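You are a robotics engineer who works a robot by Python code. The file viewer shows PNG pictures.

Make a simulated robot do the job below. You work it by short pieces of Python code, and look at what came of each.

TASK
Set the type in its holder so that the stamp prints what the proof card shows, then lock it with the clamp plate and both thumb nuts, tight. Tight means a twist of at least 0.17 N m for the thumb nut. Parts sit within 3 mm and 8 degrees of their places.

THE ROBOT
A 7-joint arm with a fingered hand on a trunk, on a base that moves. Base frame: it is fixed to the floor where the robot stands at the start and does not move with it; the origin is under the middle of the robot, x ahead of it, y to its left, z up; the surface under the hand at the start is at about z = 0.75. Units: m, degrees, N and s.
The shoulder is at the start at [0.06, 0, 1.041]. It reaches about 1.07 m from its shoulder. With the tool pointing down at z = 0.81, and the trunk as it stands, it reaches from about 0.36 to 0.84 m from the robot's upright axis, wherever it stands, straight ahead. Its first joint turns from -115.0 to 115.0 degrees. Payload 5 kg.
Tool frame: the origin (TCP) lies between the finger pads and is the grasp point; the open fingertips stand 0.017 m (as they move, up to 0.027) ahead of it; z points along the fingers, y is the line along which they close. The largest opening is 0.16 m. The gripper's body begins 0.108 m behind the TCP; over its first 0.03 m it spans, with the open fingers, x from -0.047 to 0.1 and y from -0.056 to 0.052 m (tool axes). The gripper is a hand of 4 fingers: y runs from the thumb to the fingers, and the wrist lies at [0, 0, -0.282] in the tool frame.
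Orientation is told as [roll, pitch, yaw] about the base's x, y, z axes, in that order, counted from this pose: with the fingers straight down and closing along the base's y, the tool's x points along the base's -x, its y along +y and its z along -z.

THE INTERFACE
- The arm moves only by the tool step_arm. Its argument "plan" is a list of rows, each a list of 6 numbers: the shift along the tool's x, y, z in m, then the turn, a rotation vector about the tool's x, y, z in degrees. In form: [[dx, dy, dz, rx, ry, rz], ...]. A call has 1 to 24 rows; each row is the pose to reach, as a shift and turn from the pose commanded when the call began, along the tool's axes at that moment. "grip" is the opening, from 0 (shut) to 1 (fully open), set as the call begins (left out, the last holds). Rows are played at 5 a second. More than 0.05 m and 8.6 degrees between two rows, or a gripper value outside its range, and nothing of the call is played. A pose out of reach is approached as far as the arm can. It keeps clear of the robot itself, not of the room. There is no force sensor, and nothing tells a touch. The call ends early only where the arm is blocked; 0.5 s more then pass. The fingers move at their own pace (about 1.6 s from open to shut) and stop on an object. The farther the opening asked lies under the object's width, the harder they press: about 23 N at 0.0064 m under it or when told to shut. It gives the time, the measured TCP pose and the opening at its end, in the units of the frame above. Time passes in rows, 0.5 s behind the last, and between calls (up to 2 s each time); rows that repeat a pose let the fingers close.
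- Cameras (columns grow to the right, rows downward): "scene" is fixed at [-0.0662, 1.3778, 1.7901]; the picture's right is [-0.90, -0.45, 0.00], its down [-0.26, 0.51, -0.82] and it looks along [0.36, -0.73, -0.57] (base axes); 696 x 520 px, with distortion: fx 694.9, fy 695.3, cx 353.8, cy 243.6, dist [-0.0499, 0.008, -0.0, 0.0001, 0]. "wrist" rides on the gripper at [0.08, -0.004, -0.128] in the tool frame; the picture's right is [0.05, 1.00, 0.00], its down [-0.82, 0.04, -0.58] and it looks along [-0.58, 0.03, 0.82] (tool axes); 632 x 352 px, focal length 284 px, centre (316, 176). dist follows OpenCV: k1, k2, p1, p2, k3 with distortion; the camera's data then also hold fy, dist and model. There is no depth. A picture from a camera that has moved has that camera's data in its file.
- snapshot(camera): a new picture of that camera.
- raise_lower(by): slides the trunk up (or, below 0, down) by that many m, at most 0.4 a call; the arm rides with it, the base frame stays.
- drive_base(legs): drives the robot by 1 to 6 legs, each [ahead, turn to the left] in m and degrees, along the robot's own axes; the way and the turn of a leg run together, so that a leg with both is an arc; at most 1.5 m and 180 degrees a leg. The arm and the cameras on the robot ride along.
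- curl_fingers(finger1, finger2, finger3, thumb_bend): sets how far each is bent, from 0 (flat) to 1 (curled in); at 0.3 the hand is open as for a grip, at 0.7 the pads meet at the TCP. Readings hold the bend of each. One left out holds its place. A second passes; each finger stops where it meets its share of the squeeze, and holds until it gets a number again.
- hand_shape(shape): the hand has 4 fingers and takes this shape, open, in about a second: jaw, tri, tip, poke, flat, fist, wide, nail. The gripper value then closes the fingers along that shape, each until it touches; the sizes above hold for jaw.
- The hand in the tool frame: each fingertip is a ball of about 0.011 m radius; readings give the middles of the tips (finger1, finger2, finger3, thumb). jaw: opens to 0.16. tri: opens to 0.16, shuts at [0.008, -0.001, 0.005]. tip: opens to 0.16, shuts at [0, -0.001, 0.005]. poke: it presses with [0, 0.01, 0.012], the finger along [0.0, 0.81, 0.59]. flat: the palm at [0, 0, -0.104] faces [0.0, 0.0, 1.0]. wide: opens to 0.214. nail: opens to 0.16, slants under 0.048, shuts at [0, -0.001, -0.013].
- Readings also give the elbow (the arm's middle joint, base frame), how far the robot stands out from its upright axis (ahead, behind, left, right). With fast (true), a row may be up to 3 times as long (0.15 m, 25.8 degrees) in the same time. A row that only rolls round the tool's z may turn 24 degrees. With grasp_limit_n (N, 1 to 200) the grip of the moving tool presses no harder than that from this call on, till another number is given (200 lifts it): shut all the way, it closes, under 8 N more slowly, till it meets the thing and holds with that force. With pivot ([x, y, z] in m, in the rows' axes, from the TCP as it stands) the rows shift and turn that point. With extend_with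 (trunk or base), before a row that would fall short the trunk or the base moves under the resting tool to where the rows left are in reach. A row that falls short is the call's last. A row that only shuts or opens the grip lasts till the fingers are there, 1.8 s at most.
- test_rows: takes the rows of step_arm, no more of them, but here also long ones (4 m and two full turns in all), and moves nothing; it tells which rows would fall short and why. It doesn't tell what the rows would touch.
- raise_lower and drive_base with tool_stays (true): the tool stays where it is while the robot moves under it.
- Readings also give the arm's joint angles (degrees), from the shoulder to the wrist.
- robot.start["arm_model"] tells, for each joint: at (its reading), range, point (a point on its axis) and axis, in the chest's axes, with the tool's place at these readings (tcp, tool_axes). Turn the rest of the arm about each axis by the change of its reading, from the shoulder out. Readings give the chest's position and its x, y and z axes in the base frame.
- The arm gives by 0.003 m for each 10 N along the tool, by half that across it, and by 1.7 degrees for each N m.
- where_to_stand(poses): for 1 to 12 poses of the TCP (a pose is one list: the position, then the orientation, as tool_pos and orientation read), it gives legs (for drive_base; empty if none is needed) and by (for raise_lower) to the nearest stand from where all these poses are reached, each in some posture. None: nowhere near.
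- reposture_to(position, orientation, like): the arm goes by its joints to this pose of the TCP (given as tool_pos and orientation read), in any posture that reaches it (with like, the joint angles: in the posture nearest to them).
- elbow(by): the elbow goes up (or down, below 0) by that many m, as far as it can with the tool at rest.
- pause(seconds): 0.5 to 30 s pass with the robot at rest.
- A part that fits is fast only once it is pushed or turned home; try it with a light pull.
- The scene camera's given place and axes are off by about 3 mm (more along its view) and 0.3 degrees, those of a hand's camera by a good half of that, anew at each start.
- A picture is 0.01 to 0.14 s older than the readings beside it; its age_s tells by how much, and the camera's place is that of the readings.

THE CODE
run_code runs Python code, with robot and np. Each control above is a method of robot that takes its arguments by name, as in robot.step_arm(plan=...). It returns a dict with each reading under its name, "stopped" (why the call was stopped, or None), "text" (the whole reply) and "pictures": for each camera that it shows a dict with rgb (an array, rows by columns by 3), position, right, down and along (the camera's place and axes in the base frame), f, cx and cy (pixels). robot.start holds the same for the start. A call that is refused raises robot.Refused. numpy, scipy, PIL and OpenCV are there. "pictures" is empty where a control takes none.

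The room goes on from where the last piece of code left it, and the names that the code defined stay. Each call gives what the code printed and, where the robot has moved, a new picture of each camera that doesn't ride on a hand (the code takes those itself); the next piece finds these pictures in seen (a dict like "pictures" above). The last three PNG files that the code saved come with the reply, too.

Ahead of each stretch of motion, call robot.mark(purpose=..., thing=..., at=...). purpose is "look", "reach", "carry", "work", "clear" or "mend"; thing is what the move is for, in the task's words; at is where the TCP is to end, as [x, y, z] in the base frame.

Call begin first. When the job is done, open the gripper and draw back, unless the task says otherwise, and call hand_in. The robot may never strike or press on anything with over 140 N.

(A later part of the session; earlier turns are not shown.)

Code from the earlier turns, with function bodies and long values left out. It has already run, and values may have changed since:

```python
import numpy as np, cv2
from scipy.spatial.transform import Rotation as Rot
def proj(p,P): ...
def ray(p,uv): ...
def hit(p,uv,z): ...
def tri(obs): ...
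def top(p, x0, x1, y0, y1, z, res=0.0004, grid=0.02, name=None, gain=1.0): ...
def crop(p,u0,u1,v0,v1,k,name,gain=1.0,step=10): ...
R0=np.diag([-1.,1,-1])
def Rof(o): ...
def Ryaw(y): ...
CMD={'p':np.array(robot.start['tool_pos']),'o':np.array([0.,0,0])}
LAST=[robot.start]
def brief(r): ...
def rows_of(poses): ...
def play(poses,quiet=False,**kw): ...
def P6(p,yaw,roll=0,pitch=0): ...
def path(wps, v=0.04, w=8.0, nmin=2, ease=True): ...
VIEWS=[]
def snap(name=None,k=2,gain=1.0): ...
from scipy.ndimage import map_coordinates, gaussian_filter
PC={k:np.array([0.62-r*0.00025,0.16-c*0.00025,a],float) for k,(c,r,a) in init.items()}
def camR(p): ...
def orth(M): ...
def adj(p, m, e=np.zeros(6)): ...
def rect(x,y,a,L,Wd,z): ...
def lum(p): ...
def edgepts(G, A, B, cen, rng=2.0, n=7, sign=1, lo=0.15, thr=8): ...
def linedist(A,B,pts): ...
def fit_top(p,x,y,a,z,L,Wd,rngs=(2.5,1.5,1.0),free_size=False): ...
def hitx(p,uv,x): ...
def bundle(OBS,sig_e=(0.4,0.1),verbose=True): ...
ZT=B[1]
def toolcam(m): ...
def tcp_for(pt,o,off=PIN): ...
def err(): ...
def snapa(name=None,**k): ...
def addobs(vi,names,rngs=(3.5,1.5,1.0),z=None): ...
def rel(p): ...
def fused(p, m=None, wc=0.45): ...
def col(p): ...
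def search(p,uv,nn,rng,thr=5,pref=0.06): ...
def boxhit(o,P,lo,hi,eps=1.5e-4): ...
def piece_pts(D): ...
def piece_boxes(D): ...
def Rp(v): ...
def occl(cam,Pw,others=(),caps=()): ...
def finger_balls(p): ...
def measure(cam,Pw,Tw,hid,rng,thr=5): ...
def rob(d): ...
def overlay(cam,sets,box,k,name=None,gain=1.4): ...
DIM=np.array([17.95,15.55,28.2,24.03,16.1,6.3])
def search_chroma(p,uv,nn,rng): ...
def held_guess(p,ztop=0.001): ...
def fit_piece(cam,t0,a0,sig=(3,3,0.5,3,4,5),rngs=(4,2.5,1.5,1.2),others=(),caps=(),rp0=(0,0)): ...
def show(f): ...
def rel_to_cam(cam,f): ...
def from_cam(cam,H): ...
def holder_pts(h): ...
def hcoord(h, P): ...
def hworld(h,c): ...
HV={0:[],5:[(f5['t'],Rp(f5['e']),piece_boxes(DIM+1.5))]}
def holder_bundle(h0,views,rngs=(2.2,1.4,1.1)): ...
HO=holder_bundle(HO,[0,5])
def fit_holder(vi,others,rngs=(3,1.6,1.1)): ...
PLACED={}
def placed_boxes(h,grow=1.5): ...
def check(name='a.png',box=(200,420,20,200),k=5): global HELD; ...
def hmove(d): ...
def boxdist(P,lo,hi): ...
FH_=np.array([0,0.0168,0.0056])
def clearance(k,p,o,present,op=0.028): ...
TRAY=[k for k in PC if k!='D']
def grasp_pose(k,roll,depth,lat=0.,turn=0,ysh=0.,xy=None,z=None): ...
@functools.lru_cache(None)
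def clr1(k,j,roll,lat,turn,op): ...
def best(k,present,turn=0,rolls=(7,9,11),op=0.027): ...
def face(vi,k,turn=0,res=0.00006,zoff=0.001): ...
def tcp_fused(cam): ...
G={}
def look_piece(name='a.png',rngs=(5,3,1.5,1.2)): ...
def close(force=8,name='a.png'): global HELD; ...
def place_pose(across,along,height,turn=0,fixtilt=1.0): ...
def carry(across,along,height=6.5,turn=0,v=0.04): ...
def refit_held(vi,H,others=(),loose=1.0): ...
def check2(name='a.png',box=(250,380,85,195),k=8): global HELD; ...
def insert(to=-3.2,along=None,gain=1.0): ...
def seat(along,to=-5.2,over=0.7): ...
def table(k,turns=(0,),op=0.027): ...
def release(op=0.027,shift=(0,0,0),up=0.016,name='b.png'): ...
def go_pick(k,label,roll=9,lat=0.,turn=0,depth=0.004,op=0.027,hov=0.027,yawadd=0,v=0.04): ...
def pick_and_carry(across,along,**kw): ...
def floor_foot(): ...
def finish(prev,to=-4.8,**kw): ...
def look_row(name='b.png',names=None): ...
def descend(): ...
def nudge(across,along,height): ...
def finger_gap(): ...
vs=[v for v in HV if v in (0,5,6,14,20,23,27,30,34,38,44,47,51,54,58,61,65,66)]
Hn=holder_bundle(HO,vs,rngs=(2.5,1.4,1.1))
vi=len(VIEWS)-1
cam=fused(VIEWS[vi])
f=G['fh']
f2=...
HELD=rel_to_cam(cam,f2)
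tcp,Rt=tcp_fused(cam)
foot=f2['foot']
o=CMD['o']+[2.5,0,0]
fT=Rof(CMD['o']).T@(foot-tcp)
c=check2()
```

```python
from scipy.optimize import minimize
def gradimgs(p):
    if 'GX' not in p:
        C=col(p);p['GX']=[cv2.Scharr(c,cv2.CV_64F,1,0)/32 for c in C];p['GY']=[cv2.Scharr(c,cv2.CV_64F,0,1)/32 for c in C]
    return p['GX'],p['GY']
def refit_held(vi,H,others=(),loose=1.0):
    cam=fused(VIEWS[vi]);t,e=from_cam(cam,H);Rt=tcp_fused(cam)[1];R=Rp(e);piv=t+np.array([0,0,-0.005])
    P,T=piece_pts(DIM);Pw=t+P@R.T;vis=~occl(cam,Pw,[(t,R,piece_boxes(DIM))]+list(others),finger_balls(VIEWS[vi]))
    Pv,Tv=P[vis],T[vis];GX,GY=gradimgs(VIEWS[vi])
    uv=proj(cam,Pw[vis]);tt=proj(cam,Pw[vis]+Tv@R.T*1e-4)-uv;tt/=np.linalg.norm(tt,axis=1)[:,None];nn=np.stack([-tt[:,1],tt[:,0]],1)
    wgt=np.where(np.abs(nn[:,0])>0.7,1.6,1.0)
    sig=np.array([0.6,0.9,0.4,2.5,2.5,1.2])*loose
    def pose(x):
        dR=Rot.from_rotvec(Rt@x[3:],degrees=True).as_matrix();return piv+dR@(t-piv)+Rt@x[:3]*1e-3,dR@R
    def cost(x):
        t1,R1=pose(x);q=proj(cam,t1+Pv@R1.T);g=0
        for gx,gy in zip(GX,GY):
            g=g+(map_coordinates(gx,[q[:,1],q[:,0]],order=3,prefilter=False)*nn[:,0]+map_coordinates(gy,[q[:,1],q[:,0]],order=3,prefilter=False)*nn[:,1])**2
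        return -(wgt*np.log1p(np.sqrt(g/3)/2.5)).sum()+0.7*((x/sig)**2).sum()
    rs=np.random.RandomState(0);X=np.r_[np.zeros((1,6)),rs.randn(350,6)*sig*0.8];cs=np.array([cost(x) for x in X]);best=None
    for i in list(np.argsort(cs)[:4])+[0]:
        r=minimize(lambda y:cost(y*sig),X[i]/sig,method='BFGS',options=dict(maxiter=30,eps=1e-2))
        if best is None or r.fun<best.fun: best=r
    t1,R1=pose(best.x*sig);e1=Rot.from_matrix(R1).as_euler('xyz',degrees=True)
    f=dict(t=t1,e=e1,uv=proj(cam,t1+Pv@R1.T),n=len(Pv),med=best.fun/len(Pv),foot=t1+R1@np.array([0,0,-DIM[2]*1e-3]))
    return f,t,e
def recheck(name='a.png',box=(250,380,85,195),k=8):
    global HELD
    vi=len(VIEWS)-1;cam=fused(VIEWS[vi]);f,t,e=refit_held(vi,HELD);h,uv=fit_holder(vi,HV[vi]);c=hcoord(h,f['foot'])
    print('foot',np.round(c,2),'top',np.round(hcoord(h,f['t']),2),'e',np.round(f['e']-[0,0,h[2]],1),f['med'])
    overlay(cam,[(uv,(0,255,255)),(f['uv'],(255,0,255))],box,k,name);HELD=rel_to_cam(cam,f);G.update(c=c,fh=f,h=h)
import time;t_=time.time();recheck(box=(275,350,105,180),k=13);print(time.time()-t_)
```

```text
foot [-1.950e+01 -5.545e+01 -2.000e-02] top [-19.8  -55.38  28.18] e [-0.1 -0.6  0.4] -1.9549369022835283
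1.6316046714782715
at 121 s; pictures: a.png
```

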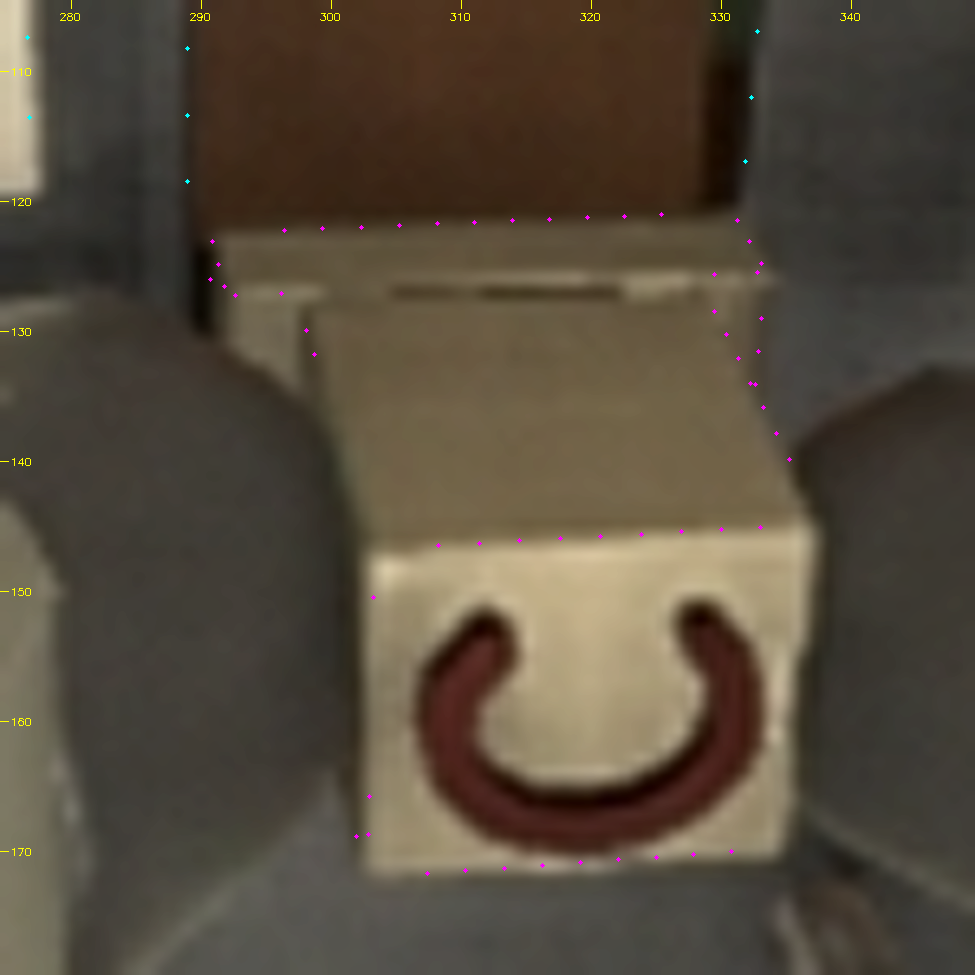

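```python
robot.mark(purpose='carry',thing='type C',at=[float(x) for x in CMD['p']+hmove([-0.6,-2,-3])])
p0=CMD['p'].copy();o=CMD['o']
play([np.r_[p0+hmove(d),o] for d in ([-0.6,0,0],[-0.6,0,-1.6],[-0.6,0,-3.0])]);c=check2();print(finger_gap(),floor_foot())
```

```text
t 121.7 pos [0.4372, 0.2351, 0.7946] ori [11.3, -0.1, -91.5] open 0.0161 stop None | cmd [0.4364 0.2357 0.7967] [ 11.5  -0.  -91.5]
   tips [[0.0301, 0.0951, 0.0049], [0.0002, 0.0173, 0.0056], [-0.0302, 0.0973, 0.0042], [-0.0004, -0.0189, 0.0046]] J [-40.4, 19.7, -4.2, 130.1, -21.7, 25.5, 45.4]
view 69 foot [-19.91 -56.27  -2.96] (prior [-20.66 -56.07  -2.89] ) top [-20.91 -56.03  25.22] e [-0.5 -2.   0.9] med -1.97 holder [ 0.2  -0.55  0.1   0.16] tcp-cmd [ 0.53  0.   -2.22]
(np.float64(2.52), array([ -4.9, -56.1,  21.5])) -3.2034768864697276
at 122 s; pictures: scene, a.png
```

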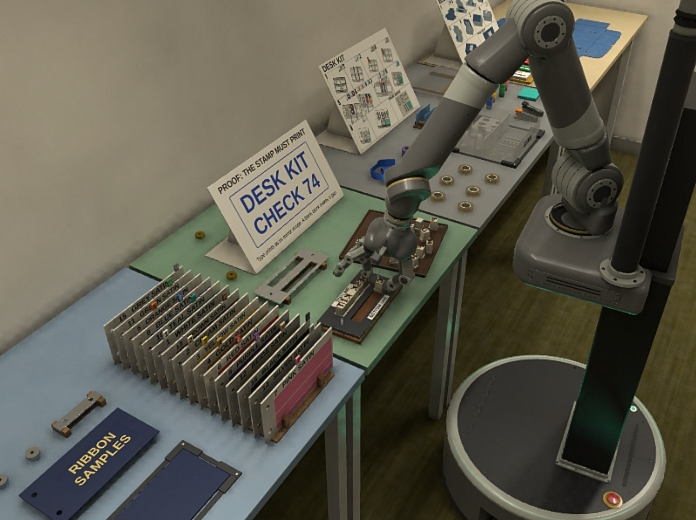

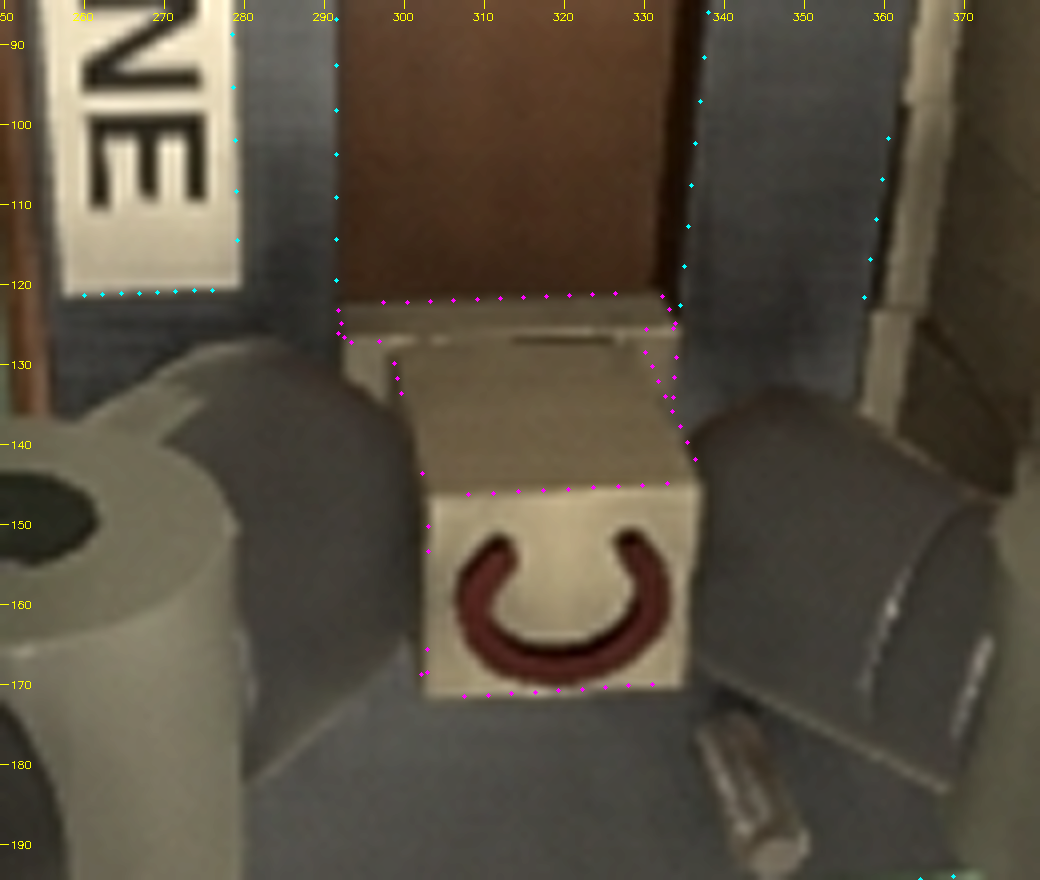

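```python
PLACED['C1']=(-19.9,-56.2)
release(op=0.0225,shift=(0,-0.3,0.3))
table('H',(0,180),op=0.026)
```

```text
placed C1 [-20.28 -55.7   -6.28] [-0.1  0.  -0.3] n 85 med 0.17
H 0 5 ['-2.4 4', '-3.2 4', '-3.8 4', '-4.2 4', '-4.4 4']
H 0 7 ['-0.3 4', '-0.9 4', '-1.3 4', '-1.6 4', '-1.7 4']
H 0 9 ['2.1 4', '1.7 4', '1.4 4', '1.2 4', '0.9 Y']
H 0 11 ['3.8 Y', '3.1 Y', '2.4 Y', '1.9 Y', '1.4 Y']
H 180 5 ['-1.9 Y', '-1.4 Y', '-0.9 Y', '-0.9 Y', '-0.3 Y']
H 180 7 ['-3.0 Y', '-2.5 Y', '-1.9 Y', '-1.5 Y', '-1.5 Y']
H 180 9 ['-4.0 Y', '-3.4 Y', '-2.9 Y', '-2.9 Y', '-2.6 Y']
H 180 11 ['-5.3 Y', '-4.6 Y', '-3.9 Y', '-3.7 Y', '-3.7 Y']
at 124 s; pictures: scene, b.png
```

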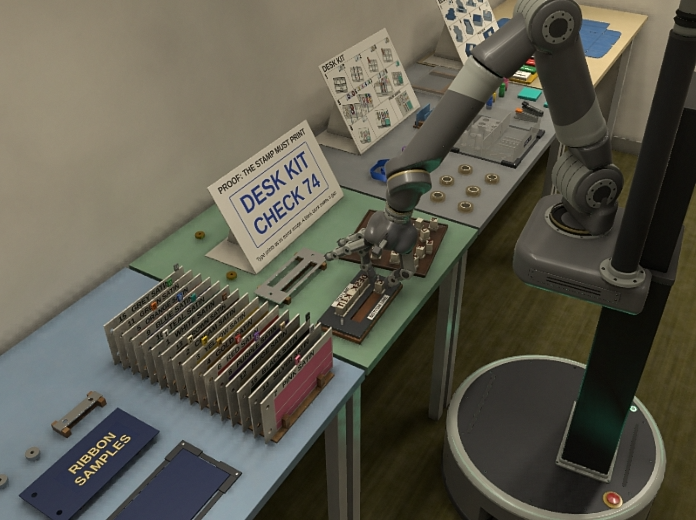

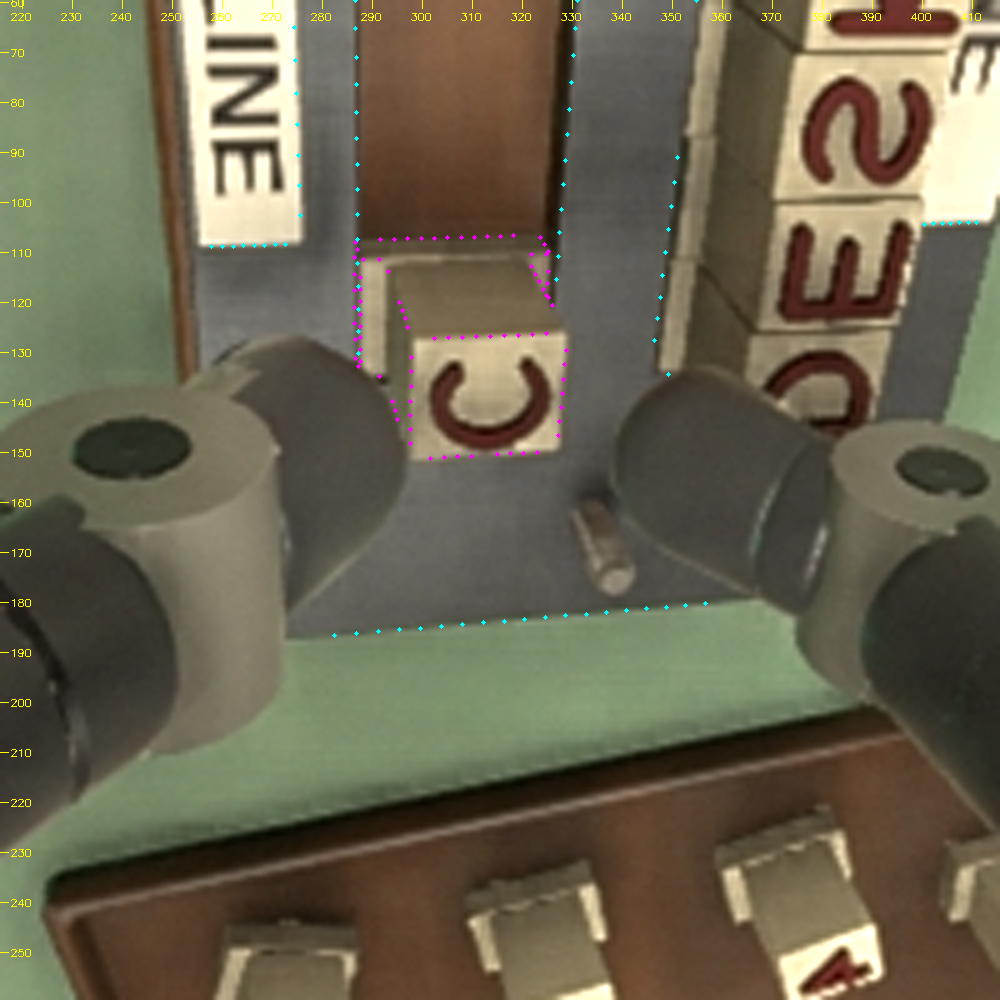

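```python
def close(force=8,name='a.png'):
    global HELD
    k=G['k'];r=play([np.r_[CMD['p'],CMD['o']]]*1,grip=0.0,grasp_limit_n=force)
    snap();vi=len(VIEWS)-1;col(VIEWS[vi]);cam=fused(VIEWS[vi]);fp=G['f']
    tcp,Rt=tcp_fused(cam)
    dz=np.clip(0.45*((CMD['p'][2]-0.0013)-tcp[2]),-0.0005,0.001)   # reading noise, judged against the command
    cam=adj(cam,np.zeros(6),np.r_[0,0,dz*1e3,0,0,0]);tcp=tcp+[0,0,dz]
    t0=fp['t'].copy()
    oth=[(np.r_[PC[j][:2],ZT],Rp([0,0,PC[j][2]]),piece_boxes(DIM+1)) for j in TRAY if j!=k]
    best=None
    for s in (0,0.0012,-0.0012):
        f=fit_piece(cam,t0+Rt[:,1]*s*[1,1,0],fp['e'][2],sig=(1.5,1.5,0.3,1.5,1.5,1.0),rngs=(2.5,1.5,1.2),others=oth,caps=finger_balls(VIEWS[vi]))
        if best is None or f['n']/(f['med']+0.3)>best['n']/(best['med']+0.3): best=f
    f=best;HELD=rel_to_cam(cam,f);G['held']=G['label'];G['fheld']=f
    G['footT']=Rt.T@(f['foot']-tcp);G['RT']=Rt.T@Rp(f['e'])
    fc=tcp+Rt@FH_
    print('held',show(f),'foot in tool',np.round(G['footT']*1e3,1),'finger depth %.1f'%((f['t'][2]-fc[2])*1e3))
    if k in TRAY: TRAY.remove(k)
    if name: overlay(cam,[(f['uv'],(255,0,255))],(256,376,100,190),8,name)
LEAN=[2.0]
def place_pose(across,along,height,turn=0,fixtilt=1.0):
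    Rd=Rp([0,-LEAN[0],HO[2]])@Rp([0,0,turn]);Rt=Rd@G['RT'].T
    o=Rot.from_matrix(Rt@R0).as_euler('xyz',degrees=True);o[1]*=fixtilt
    if o[2]>95: o[2]-=360
    return hworld(HO,[across,along,height])-Rof(o)@G['footT'],o
def descend():
    o=CMD['o'].copy();o[2]+=np.clip((G['f']['e'][2]-PC[G['k']][2]+180)%360-180,-3,3)*0.6
    p0=CMD['p'].copy();e=G['tcp']-p0;c=G['goal']-(0.35*e+0.65*np.array([0.0000,0.0008,0]));c[2]=G['goal'][2]+0.0014;d=c-p0
    pl=[np.r_[p0+d*[1,1,0.35],o],np.r_[p0+d*[1,1,0.75],o],np.r_[p0+d*[1,1,0.95],o],np.r_[c,o]]
    play(pl,quiet=True)
    look_piece(None,rngs=(3.5,2,1.5,1.2))
    return np.abs(G['d'][:2]).max()<0.0025 and -0.0013<G['d'][2]<0.002
go_pick('H','type H',roll=6,lat=-0.001,depth=0.0028,op=0.026)
```

```text
6 rows
t 125.3 pos [0.4092, 0.0991, 0.8115] ori [6.1, 0.2, -105.2] open 0.0264 stop None | cmd [0.4085 0.0998 0.8133] [   6.     0.  -105.1]
   tips [[0.0298, 0.1248, -0.0146], [-0.0004, 0.0239, 0.0058], [-0.0297, 0.1252, -0.0149], [-0.0001, -0.0246, 0.004]] J [-25.4, 10.3, -7.4, 139.9, -11.8, 28.7, 30.1]
H seen-map [0.3 0.1] 0.2 n 98 med 0.20 to go [ -0.2   0.6 -26. ] tool [ 0.5 -3.2 25.8] tcp-cmd [ 0.5 -0.5 -1. ]
at 125 s; pictures: scene, a.png
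```

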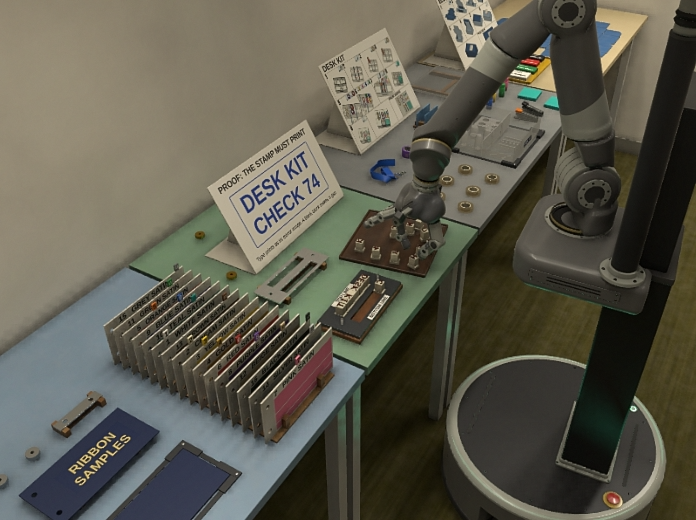

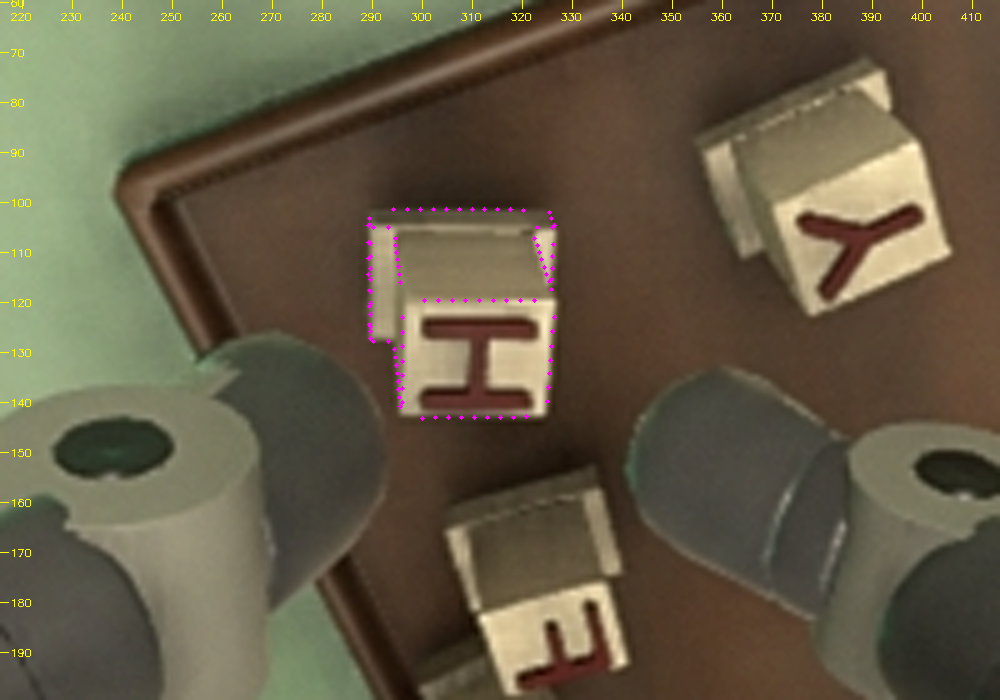

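```python
c=pick_and_carry(-19.9,PLACED['C1'][1]+16+3.5,height=7.0);print(finger_gap(),floor_foot())
```

```text
H seen-map [0.9 0.1] 0.1 n 84 med 0.20 to go [-0.1 -1.1 -0.9] tool [-1.1  0.   0.9] tcp-cmd [ 1.   1.4 -0.5]
t 127.5 pos [0.4099, 0.1013, 0.7868] ori [6.1, 0.1, -105.2] open 0.0156 stop None | cmd [0.4086 0.0996 0.7877] [   6.    0. -105.]
   tips [[0.03, 0.12, -0.0104], [0.0007, 0.0166, 0.0066], [-0.0297, 0.1211, -0.0124], [-0.0003, -0.0195, 0.0036]] J [-25.5, 14.3, -7.2, 140.4, -10.4, 23.5, 31.9]
held top [409.5 101.1 785.4] foot [410.  100.9 757.2] e [ -0.1  -1.  -15.4] n 53 med 0.12 foot in tool [ 0.1 -2.6 29.7] finger depth 2.1
9 rows [  7.1   0.2 -91.2]
t 129.7 pos [0.4377, 0.2572, 0.8075] ori [7.3, 0.2, -91.3] open 0.015 stop None | cmd [0.4378 0.2552 0.8091] [  7.1   0.2 -91.2]
   tips [[0.03, 0.0944, 0.0038], [0.0007, 0.0166, 0.0066], [-0.03, 0.094, 0.0044], [-0.0003, -0.0195, 0.0036]] J [-38.8, 20.5, -2.2, 125.2, -16.0, 33.3, 36.1]
view 74 foot [-20.17 -35.7    6.23] (prior [-20.71 -35.44   6.35] ) top [-21.45 -35.4   34.4 ] e [-0.6 -2.6  0.4] med -1.65 holder [-0.06 -0.33 -0.09 -0.02] tcp-cmd [ 0.03  2.32 -1.59]
(np.float64(8.67), array([ -4.5, -35.6,  32.5])) -7.750831532489428
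at 130 s; pictures: scene, b.png, a.png
```

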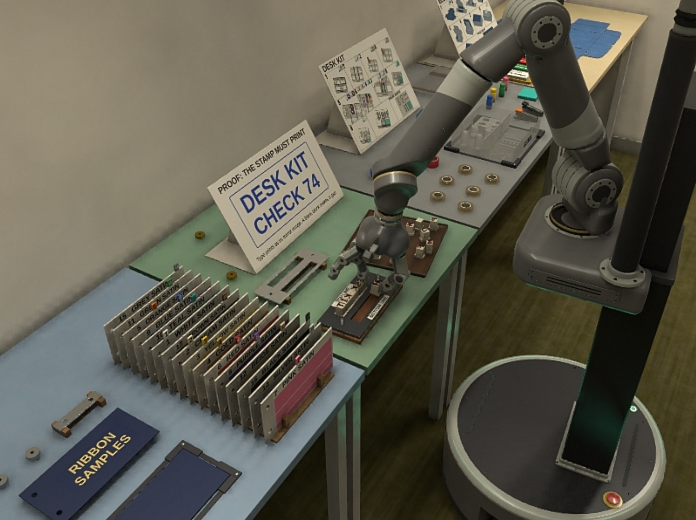

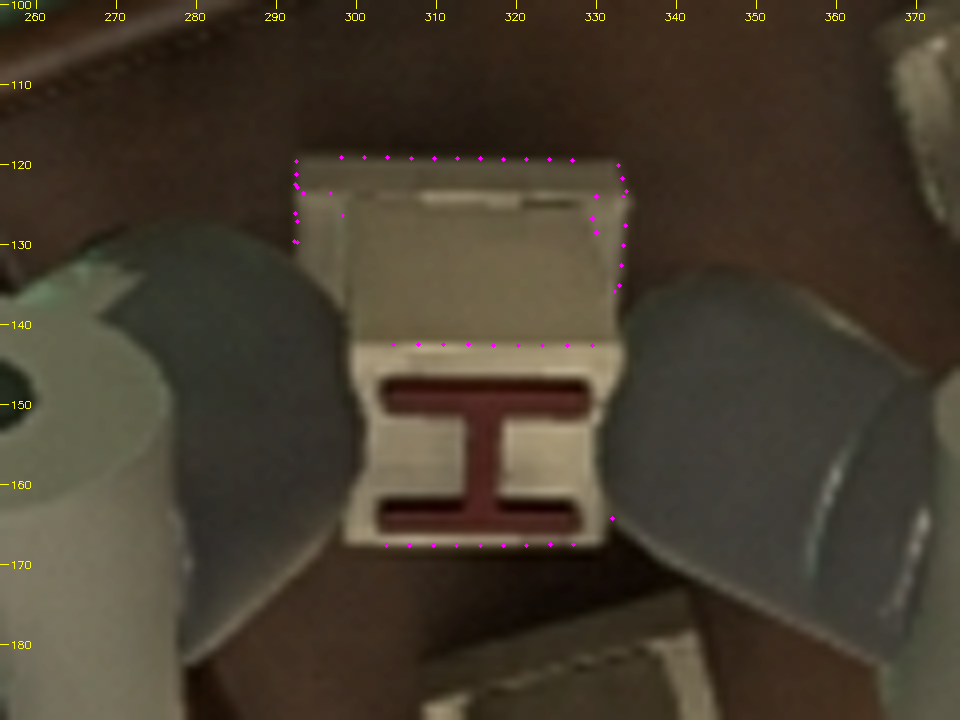

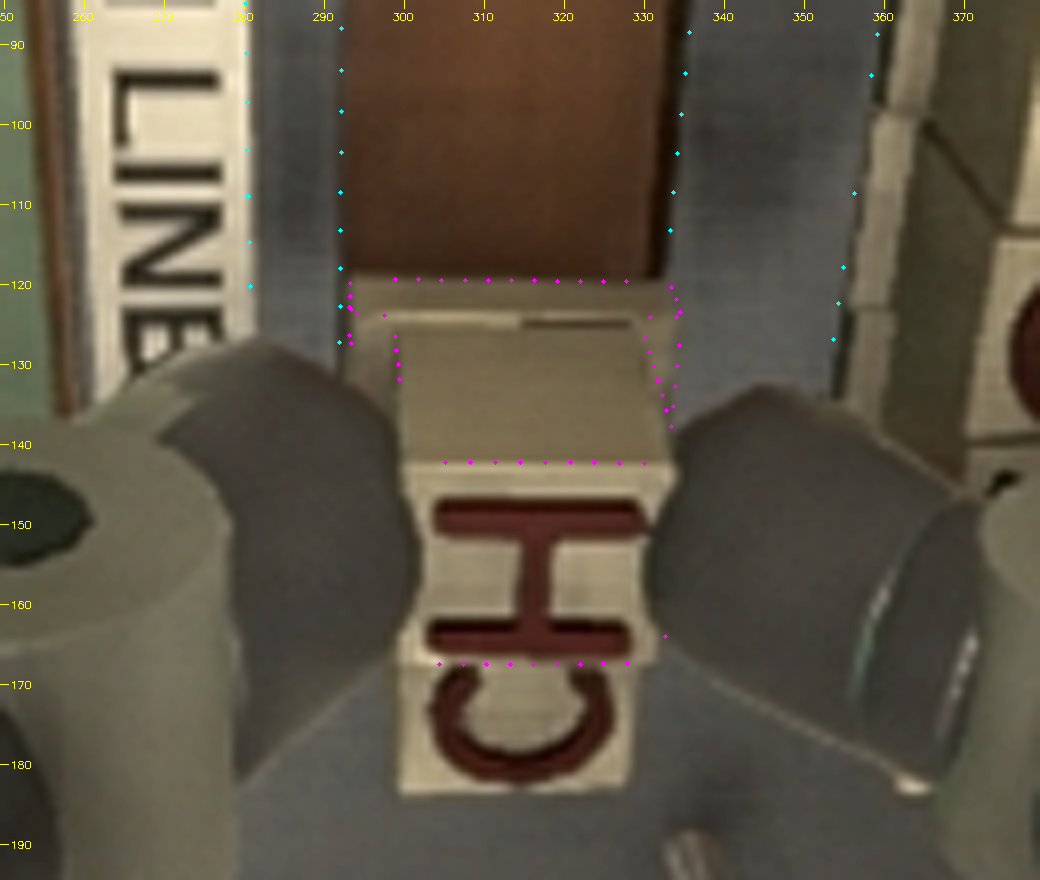

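```python
def finish2(tgt,to=-3.0,over=0.5,op=0.0225):
    to=max(to,floor_foot())
    if insert(to=to+0.4):
        print('gap',finger_gap())
        c=seat(tgt,to=to,over=over);g=finger_gap();print('gap',g)
        if abs(c[1]-tgt)<1.1 and c[2]<-1.8 and abs(c[0]-G['across'])<1.0:
            release(op=op,shift=(-np.clip(2.4-g[0],0,1.0),0,0.3));return True
    print('CHECK');return False
finish2(-41.1)
table('E2',op=0.025)
```

```text
view 75 foot [-19.68 -36.75  -2.48] (prior [-19.61 -36.53  -2.34] ) top [-21.21 -36.41  25.67] e [-0.7 -3.1  0.2] med -1.87 holder [-0.17 -0.55 -0.05  0.15] tcp-cmd [-0.45  0.06 -0.53]
inside
gap (np.float64(2.67), array([ -4. , -36.5,  24. ]))
view 76 foot [-20.17 -40.79  -1.72] (prior [-20.22 -41.8   -1.36] ) top [-21.96 -41.42  26.42] e [ 1.3 -3.7  0.3] med -1.86 holder [-0.12 -0.6   0.03  0.12] tcp-cmd [-0.31  0.08  0.82]
gap (np.float64(3.88), array([ -4.6, -41.6,  25.1]))
CHECK
E2 0 5 ['-2.9 B2', '-2.9 B2', '-2.9 B2', '-2.9 B2', '-3.8 F']
E2 0 7 ['0.1 B2', '-0.2 F', '-1.4 F', '-2.6 F', '-3.8 F']
E2 0 9 ['1.0 F', '-0.2 F', '-1.5 F', '-2.6 F', '-3.9 F']
E2 0 11 ['0.2 F', '-0.6 F', '-1.5 F', '-2.7 F', '-3.9 F']
at 132 s; pictures: scene, a.png
```

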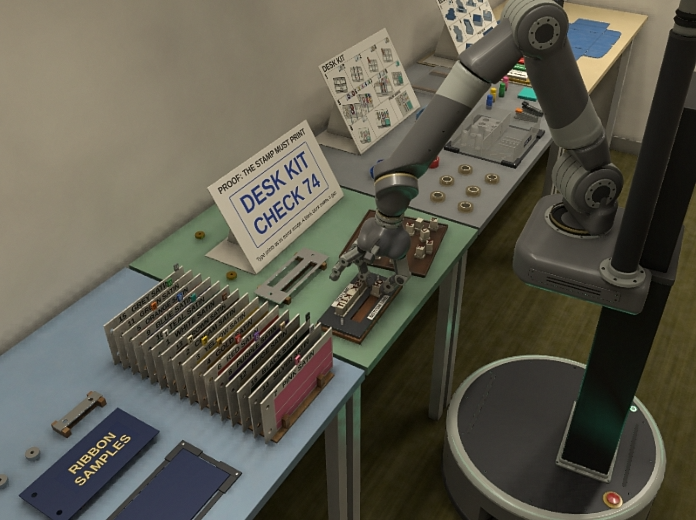

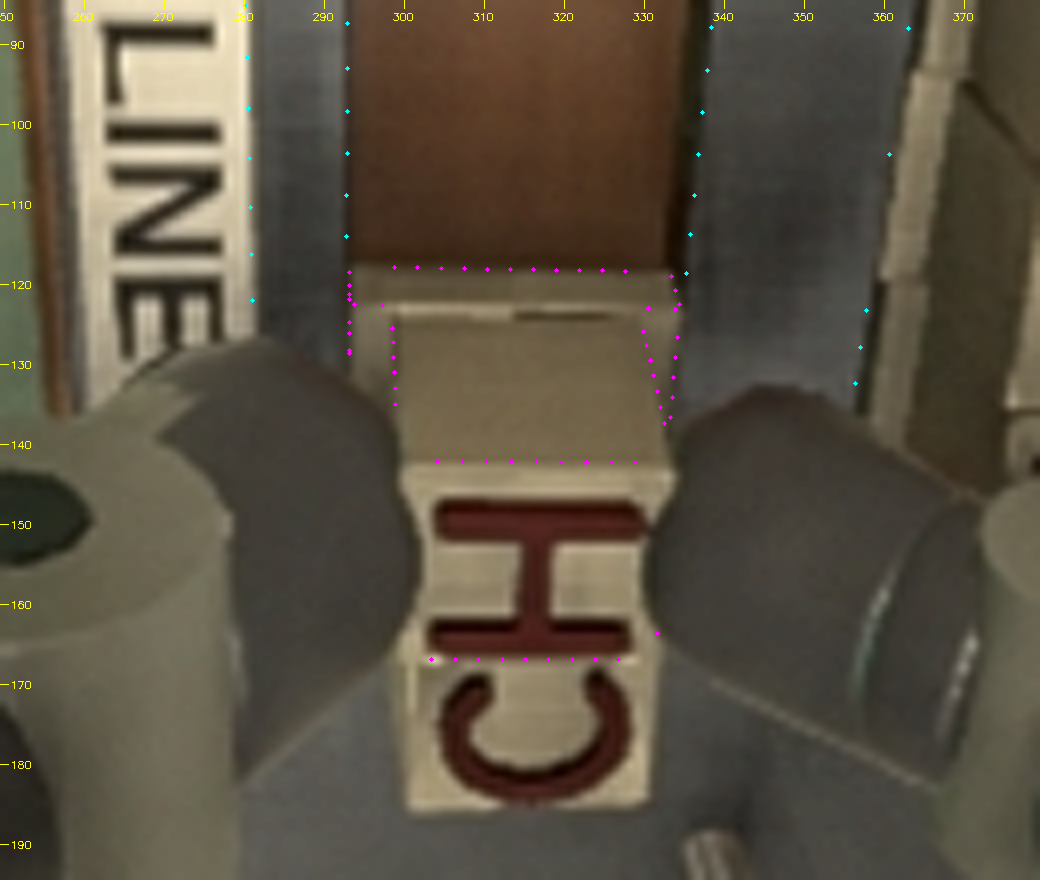

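```python
play([np.r_[CMD['p']+hmove([0.2,0.2,-1.9]),CMD['o']]],quiet=True);c=check2();g=finger_gap();print(g)
if c[2]<-2.0:
    PLACED['H']=(c[0],c[1]);release(op=0.0225,shift=(0,0,0.3))
```

```text
view 77 foot [-20.06 -41.09  -4.39] (prior [-20.05 -40.74  -4.29] ) top [-21.76 -41.49  23.75] e [ 0.8 -3.5  0. ] med -2.04 holder [ 0.7  -0.3   0.01 -0.02] tcp-cmd [-0.72  0.08 -0.15]
(np.float64(2.09), array([ -4.4, -41.5,  22.5]))
placed H [-20.03 -40.8   -6.38] [-0.2 -0.1  0.7] n 78 med 0.26
at 134 s; pictures: scene, a.png, b.png
```

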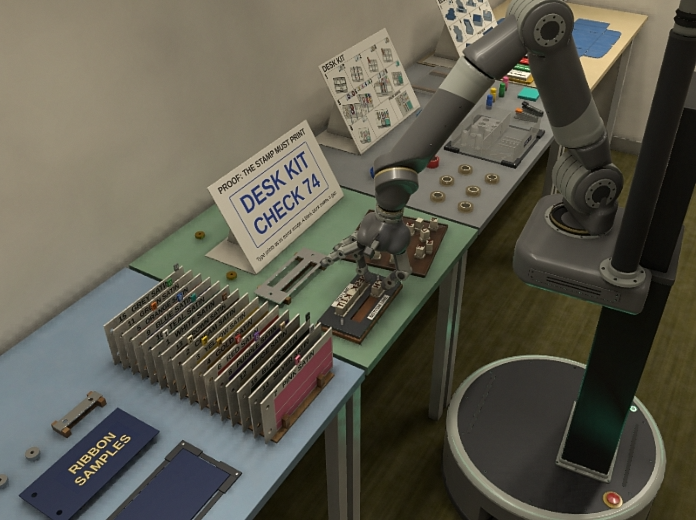

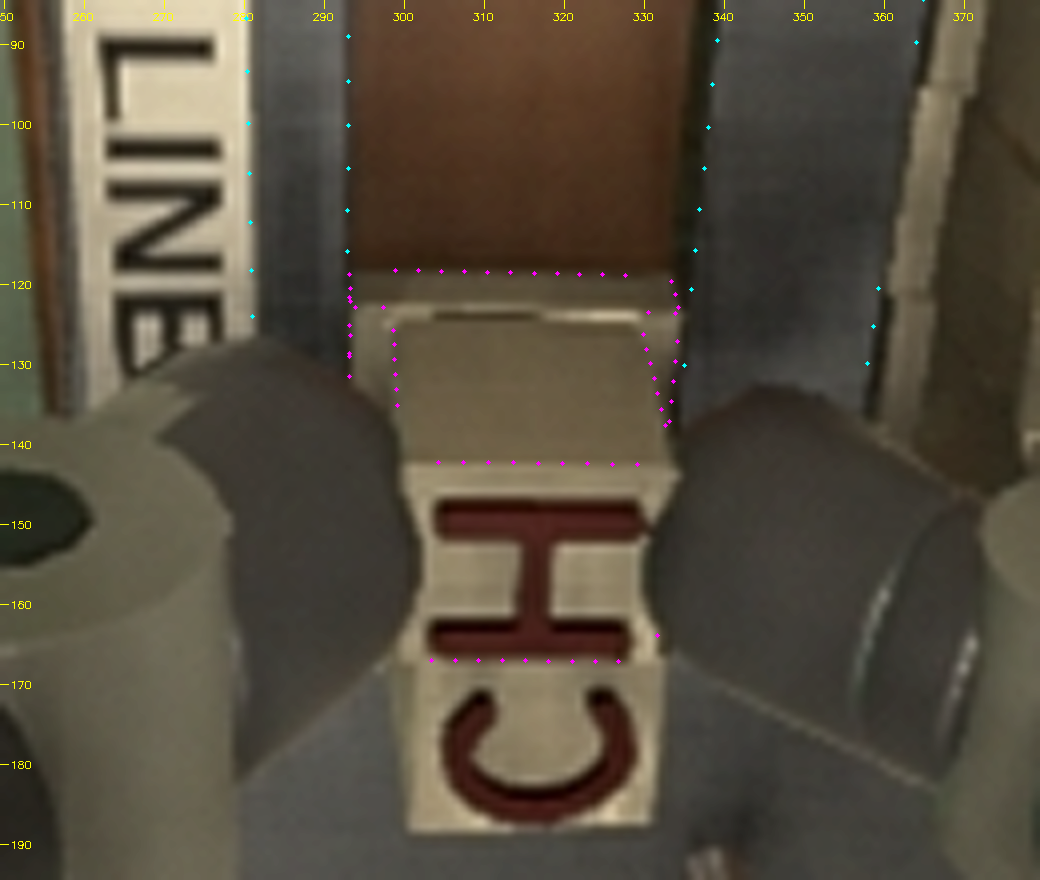

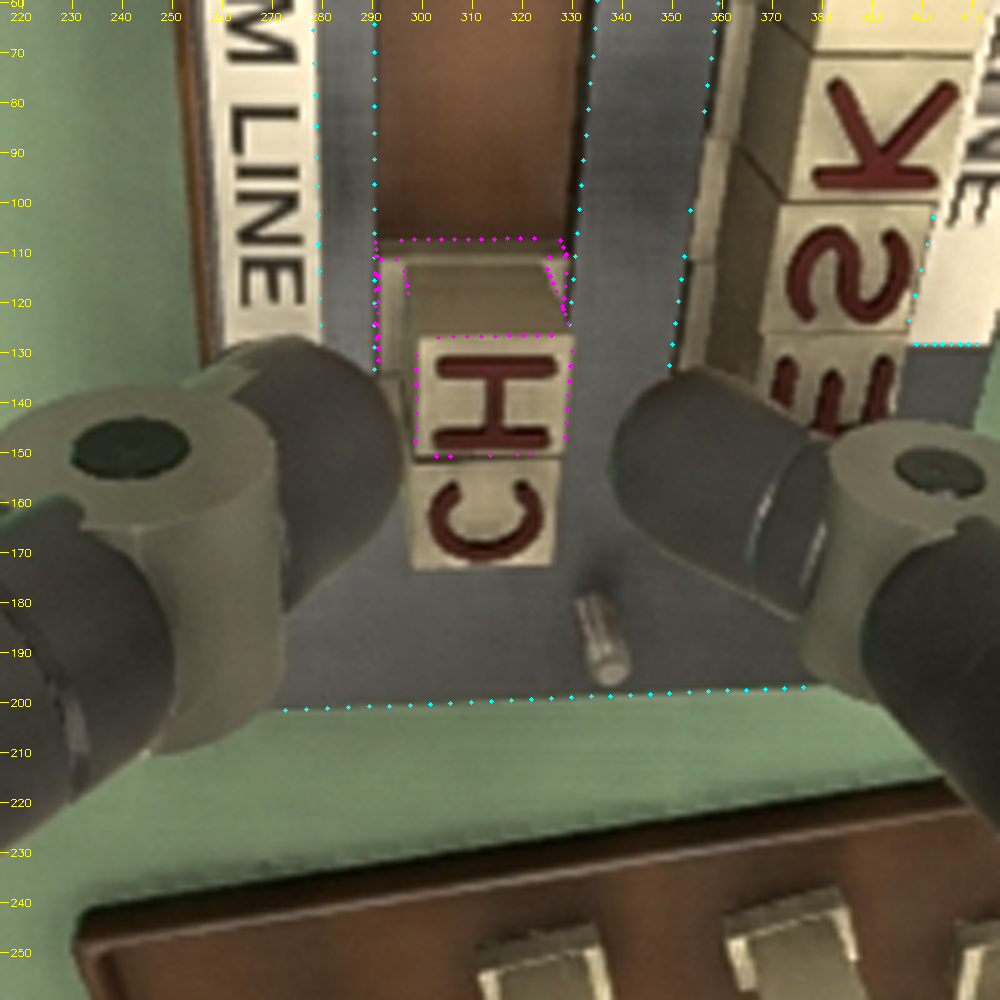

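```python
for v in (1,9,39,40,41):
    for k in ('P','B2','M'):
        c_=fused(VIEWS[v]);col(VIEWS[v]);c_['C']=VIEWS[v]['C']
        f_=fit_piece(c_,np.r_[PC[k][:2],ZT],PC[k][2],sig=(3,3,0.01,0.01,0.01,2),caps=finger_balls(VIEWS[v]))
        print(v,k,np.round((f_['t'][:2]-PC[k][:2])*1e3,1),round(f_['e'][2]-PC[k][2],1),f_['n'],round(f_['med'],2))
table('B2',(90,),op=0.0225)
p,o=grasp_pose('B2',9,0.004,-0.0025,90);print(p,o)
```

```text
1 P [ 0.7 -0.3] -1.4 71 0.18
1 B2 [0.3 0.4] -0.7 60 0.16
1 M [-0.   0.1] -1.8 101 0.21
9 P [ 1.1 -2.3] -1.7 46 0.28
9 B2 [-0.9 -2.1] -0.5 74 0.2
9 M [-0.6 -1.9] -0.3 57 0.14
39 P [ 1.3 -2.1] -2.7 97 0.2
39 B2 [ 1.1 -1.3] 0.3 80 0.13
39 M [ 0.9 -1.2] -0.4 84 0.11
40 P [ 0.9 -1.3] -2.4 89 0.28
40 B2 [ 0.7 -0.5] 0.2 76 0.19
40 M [ 0.7 -0.3] -0.3 80 0.2
41 P [ 0.9 -1.3] -2.5 90 0.28
41 B2 [ 0.7 -0.5] 0.2 76 0.19
41 M [ 0.7 -0.3] -0.2 80 0.21
B2 90 5 ['1.3 P', '0.0 P', '-1.2 P', '-2.5 P', '-3.7 P']
B2 90 7 ['1.3 P', '0.0 P', '-1.2 P', '-2.5 P', '-3.7 P']
B2 90 9 ['1.3 P', '0.0 P', '-1.2 P', '-2.5 P', '-3.7 P']
B2 90 11 ['1.3 P', '0.1 P', '-1.2 P', '-2.4 P', '-3.7 P']
[ 0.45828416 -0.05534638  0.78421015] [ 9.          0.         86.28174281]
at 134 s; pictures: none, as the robot has not moved
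```

```python
PC['P']=PC['P']+[0.0002,-0.0008,-2.5]
go_pick('B2','blank type',roll=9,lat=-0.0025,turn=90,depth=0.0035,op=0.0225,yawadd=-360)
```

```text
23 rows
t 139.2 pos [0.4594, -0.0532, 0.8113] ori [9.4, -0.1, 86.6] open 0.0231 stop None | cmd [ 0.4583 -0.0553  0.8117] [   9.     0.  -273.7]
   tips [[0.0293, 0.1238, -0.0135], [-0.0004, 0.0219, 0.0056], [-0.0296, 0.1218, -0.0124], [-0.0003, -0.024, 0.0039]] J [-29.1, 28.7, -42.2, 121.3, 8.7, 57.1, 139.6]
B2 seen-map [-1.  -0.6] -0.1 n 91 med 0.13 to go [ -1.7  -3.8 -27.1] tool [ 4. -3. 27.] tcp-cmd [0.7 3.3 0.1]
at 139 s; pictures: scene, a.png
```

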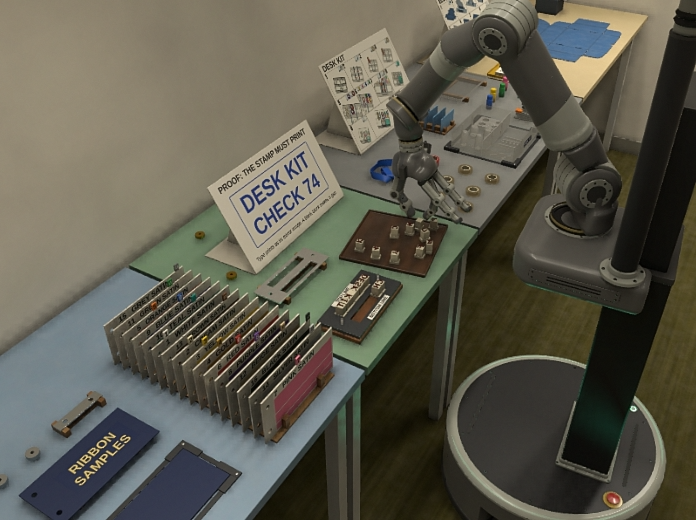

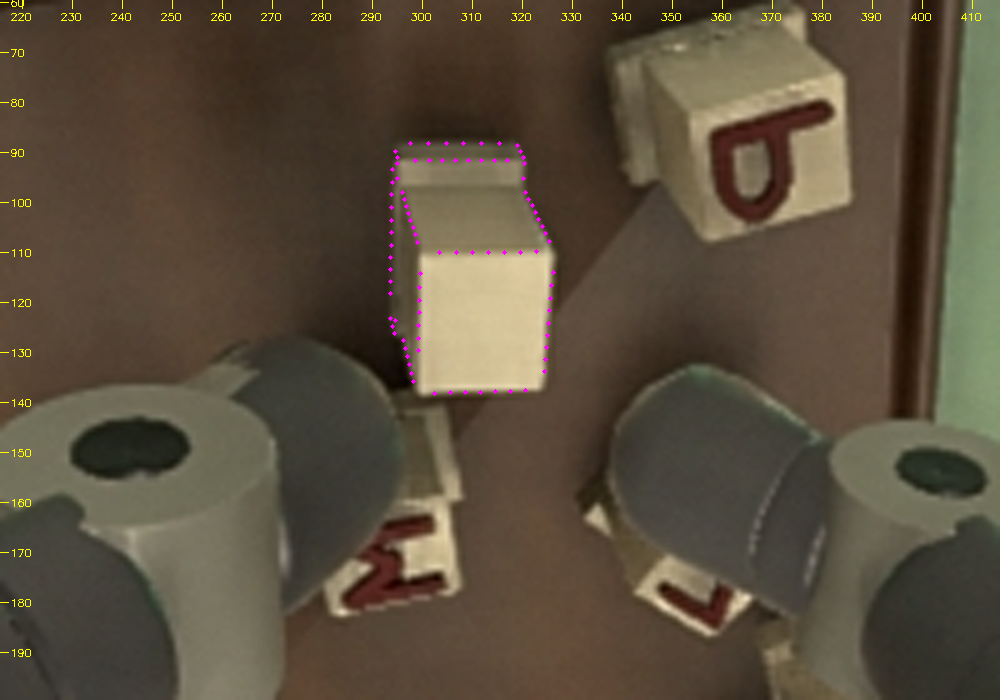

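```python
LEAN[0]=0.0
c=pick_and_carry(-19.9,33.0,height=5.5,turn=180)
```

```text
B2 seen-map [-0.2  0.1] -0.0 n 85 med 0.12 to go [ 0.6  1.  -1.8] tool [-1.  -0.8  1.6] tcp-cmd [0.5 1.3 0.4]
B2 seen-map [-0.2  0.1] 0.0 n 85 med 0.12 to go [ 0.6  1.  -1.8] tool [-1.1 -0.8  1.6] tcp-cmd [0.5 1.3 0.4]
off target
at 140 s; pictures: scene, a.png
```

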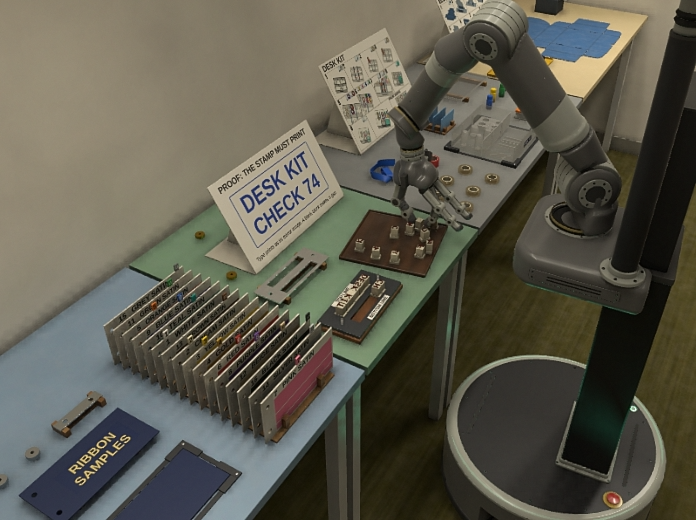

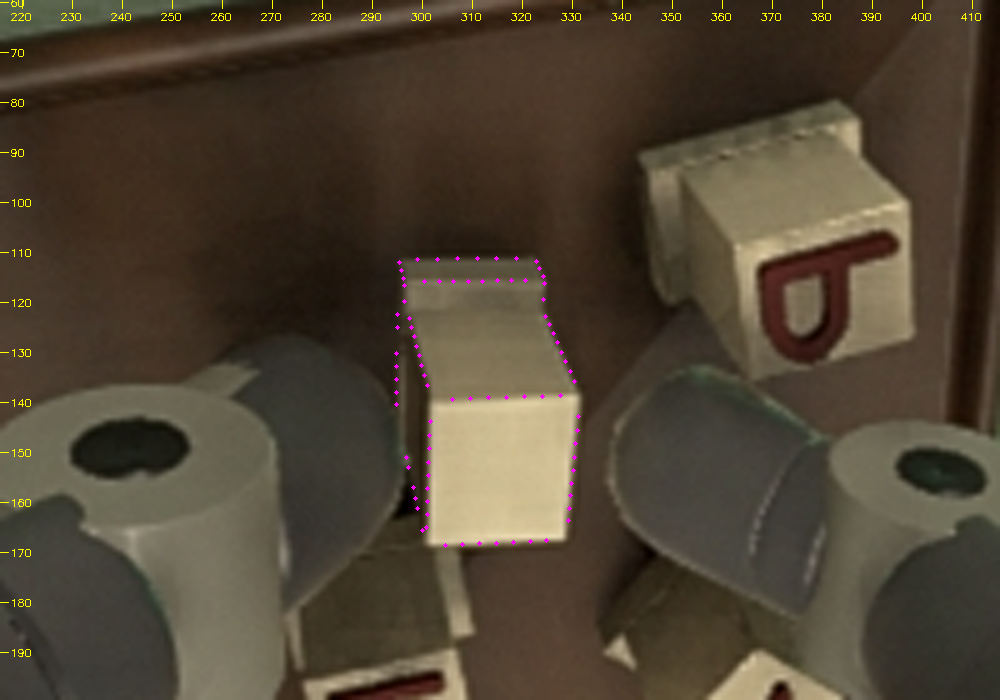

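```python
play([np.r_[CMD['p']+[0.0003,0.0005,-0.0016],CMD['o']]],quiet=True);look_piece(None,rngs=(3.5,2,1.5,1.2))
close(name='b.png')
if 0.008<LAST[0]['opening']<0.017: c=carry(-19.9,33.0,height=5.5,turn=180)
```

```text
B2 seen-map [ 0.1 -1.4] -0.2 n 91 med 0.18 to go [ 0.2 -0.8  0.6] tool [ 0.8 -0.2 -0.6] tcp-cmd [ 0.8  1.1 -0.4]
t 142.0 pos [0.459, -0.0577, 0.7839] ori [9.4, -0.1, 86.7] open 0.0136 stop None | cmd [ 0.4573 -0.0571  0.7845] [   9.     0.  -273.8]
   tips [[0.0294, 0.1122, -0.0044], [0.0002, 0.0147, 0.0058], [-0.0294, 0.1102, -0.0032], [0.0002, -0.0202, 0.0037]] J [-26.9, 31.9, -40.2, 121.9, 12.9, 53.3, 137.9]
held top [457.9 -59.1 785.3] foot [456.9 -59.3 757.2] e [ 2.   0.4 86.6] n 70 med 0.18 foot in tool [ 3.2 -3.3 26.4] finger depth 4.3
16 rows [   7.4   -0.5 -181.4]
t 145.5 pos [0.4358, 0.3254, 0.8021] ori [7.4, -0.5, 178.4] open 0.0127 stop None | cmd [0.4376 0.3248 0.8045] [   7.4   -0.5 -181.4]
   tips [[0.0304, 0.0949, 0.0036], [0.0002, 0.0147, 0.0058], [-0.0295, 0.0955, 0.005], [0.0002, -0.0202, 0.0037]] J [-57.6, 32.4, -17.4, 107.3, -9.0, 55.0, 115.4]
view 84 foot [-21.57  32.52   4.02] (prior [-21.42  32.84   4.04] ) top [-21.14  32.78  32.21] e [  0.5  -0.9 180.3] med -2.21 holder [-0.12  0.03  0.03  0.25] tcp-cmd [-1.7   0.58 -2.62]
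at 146 s; pictures: scene, b.png, a.png
```

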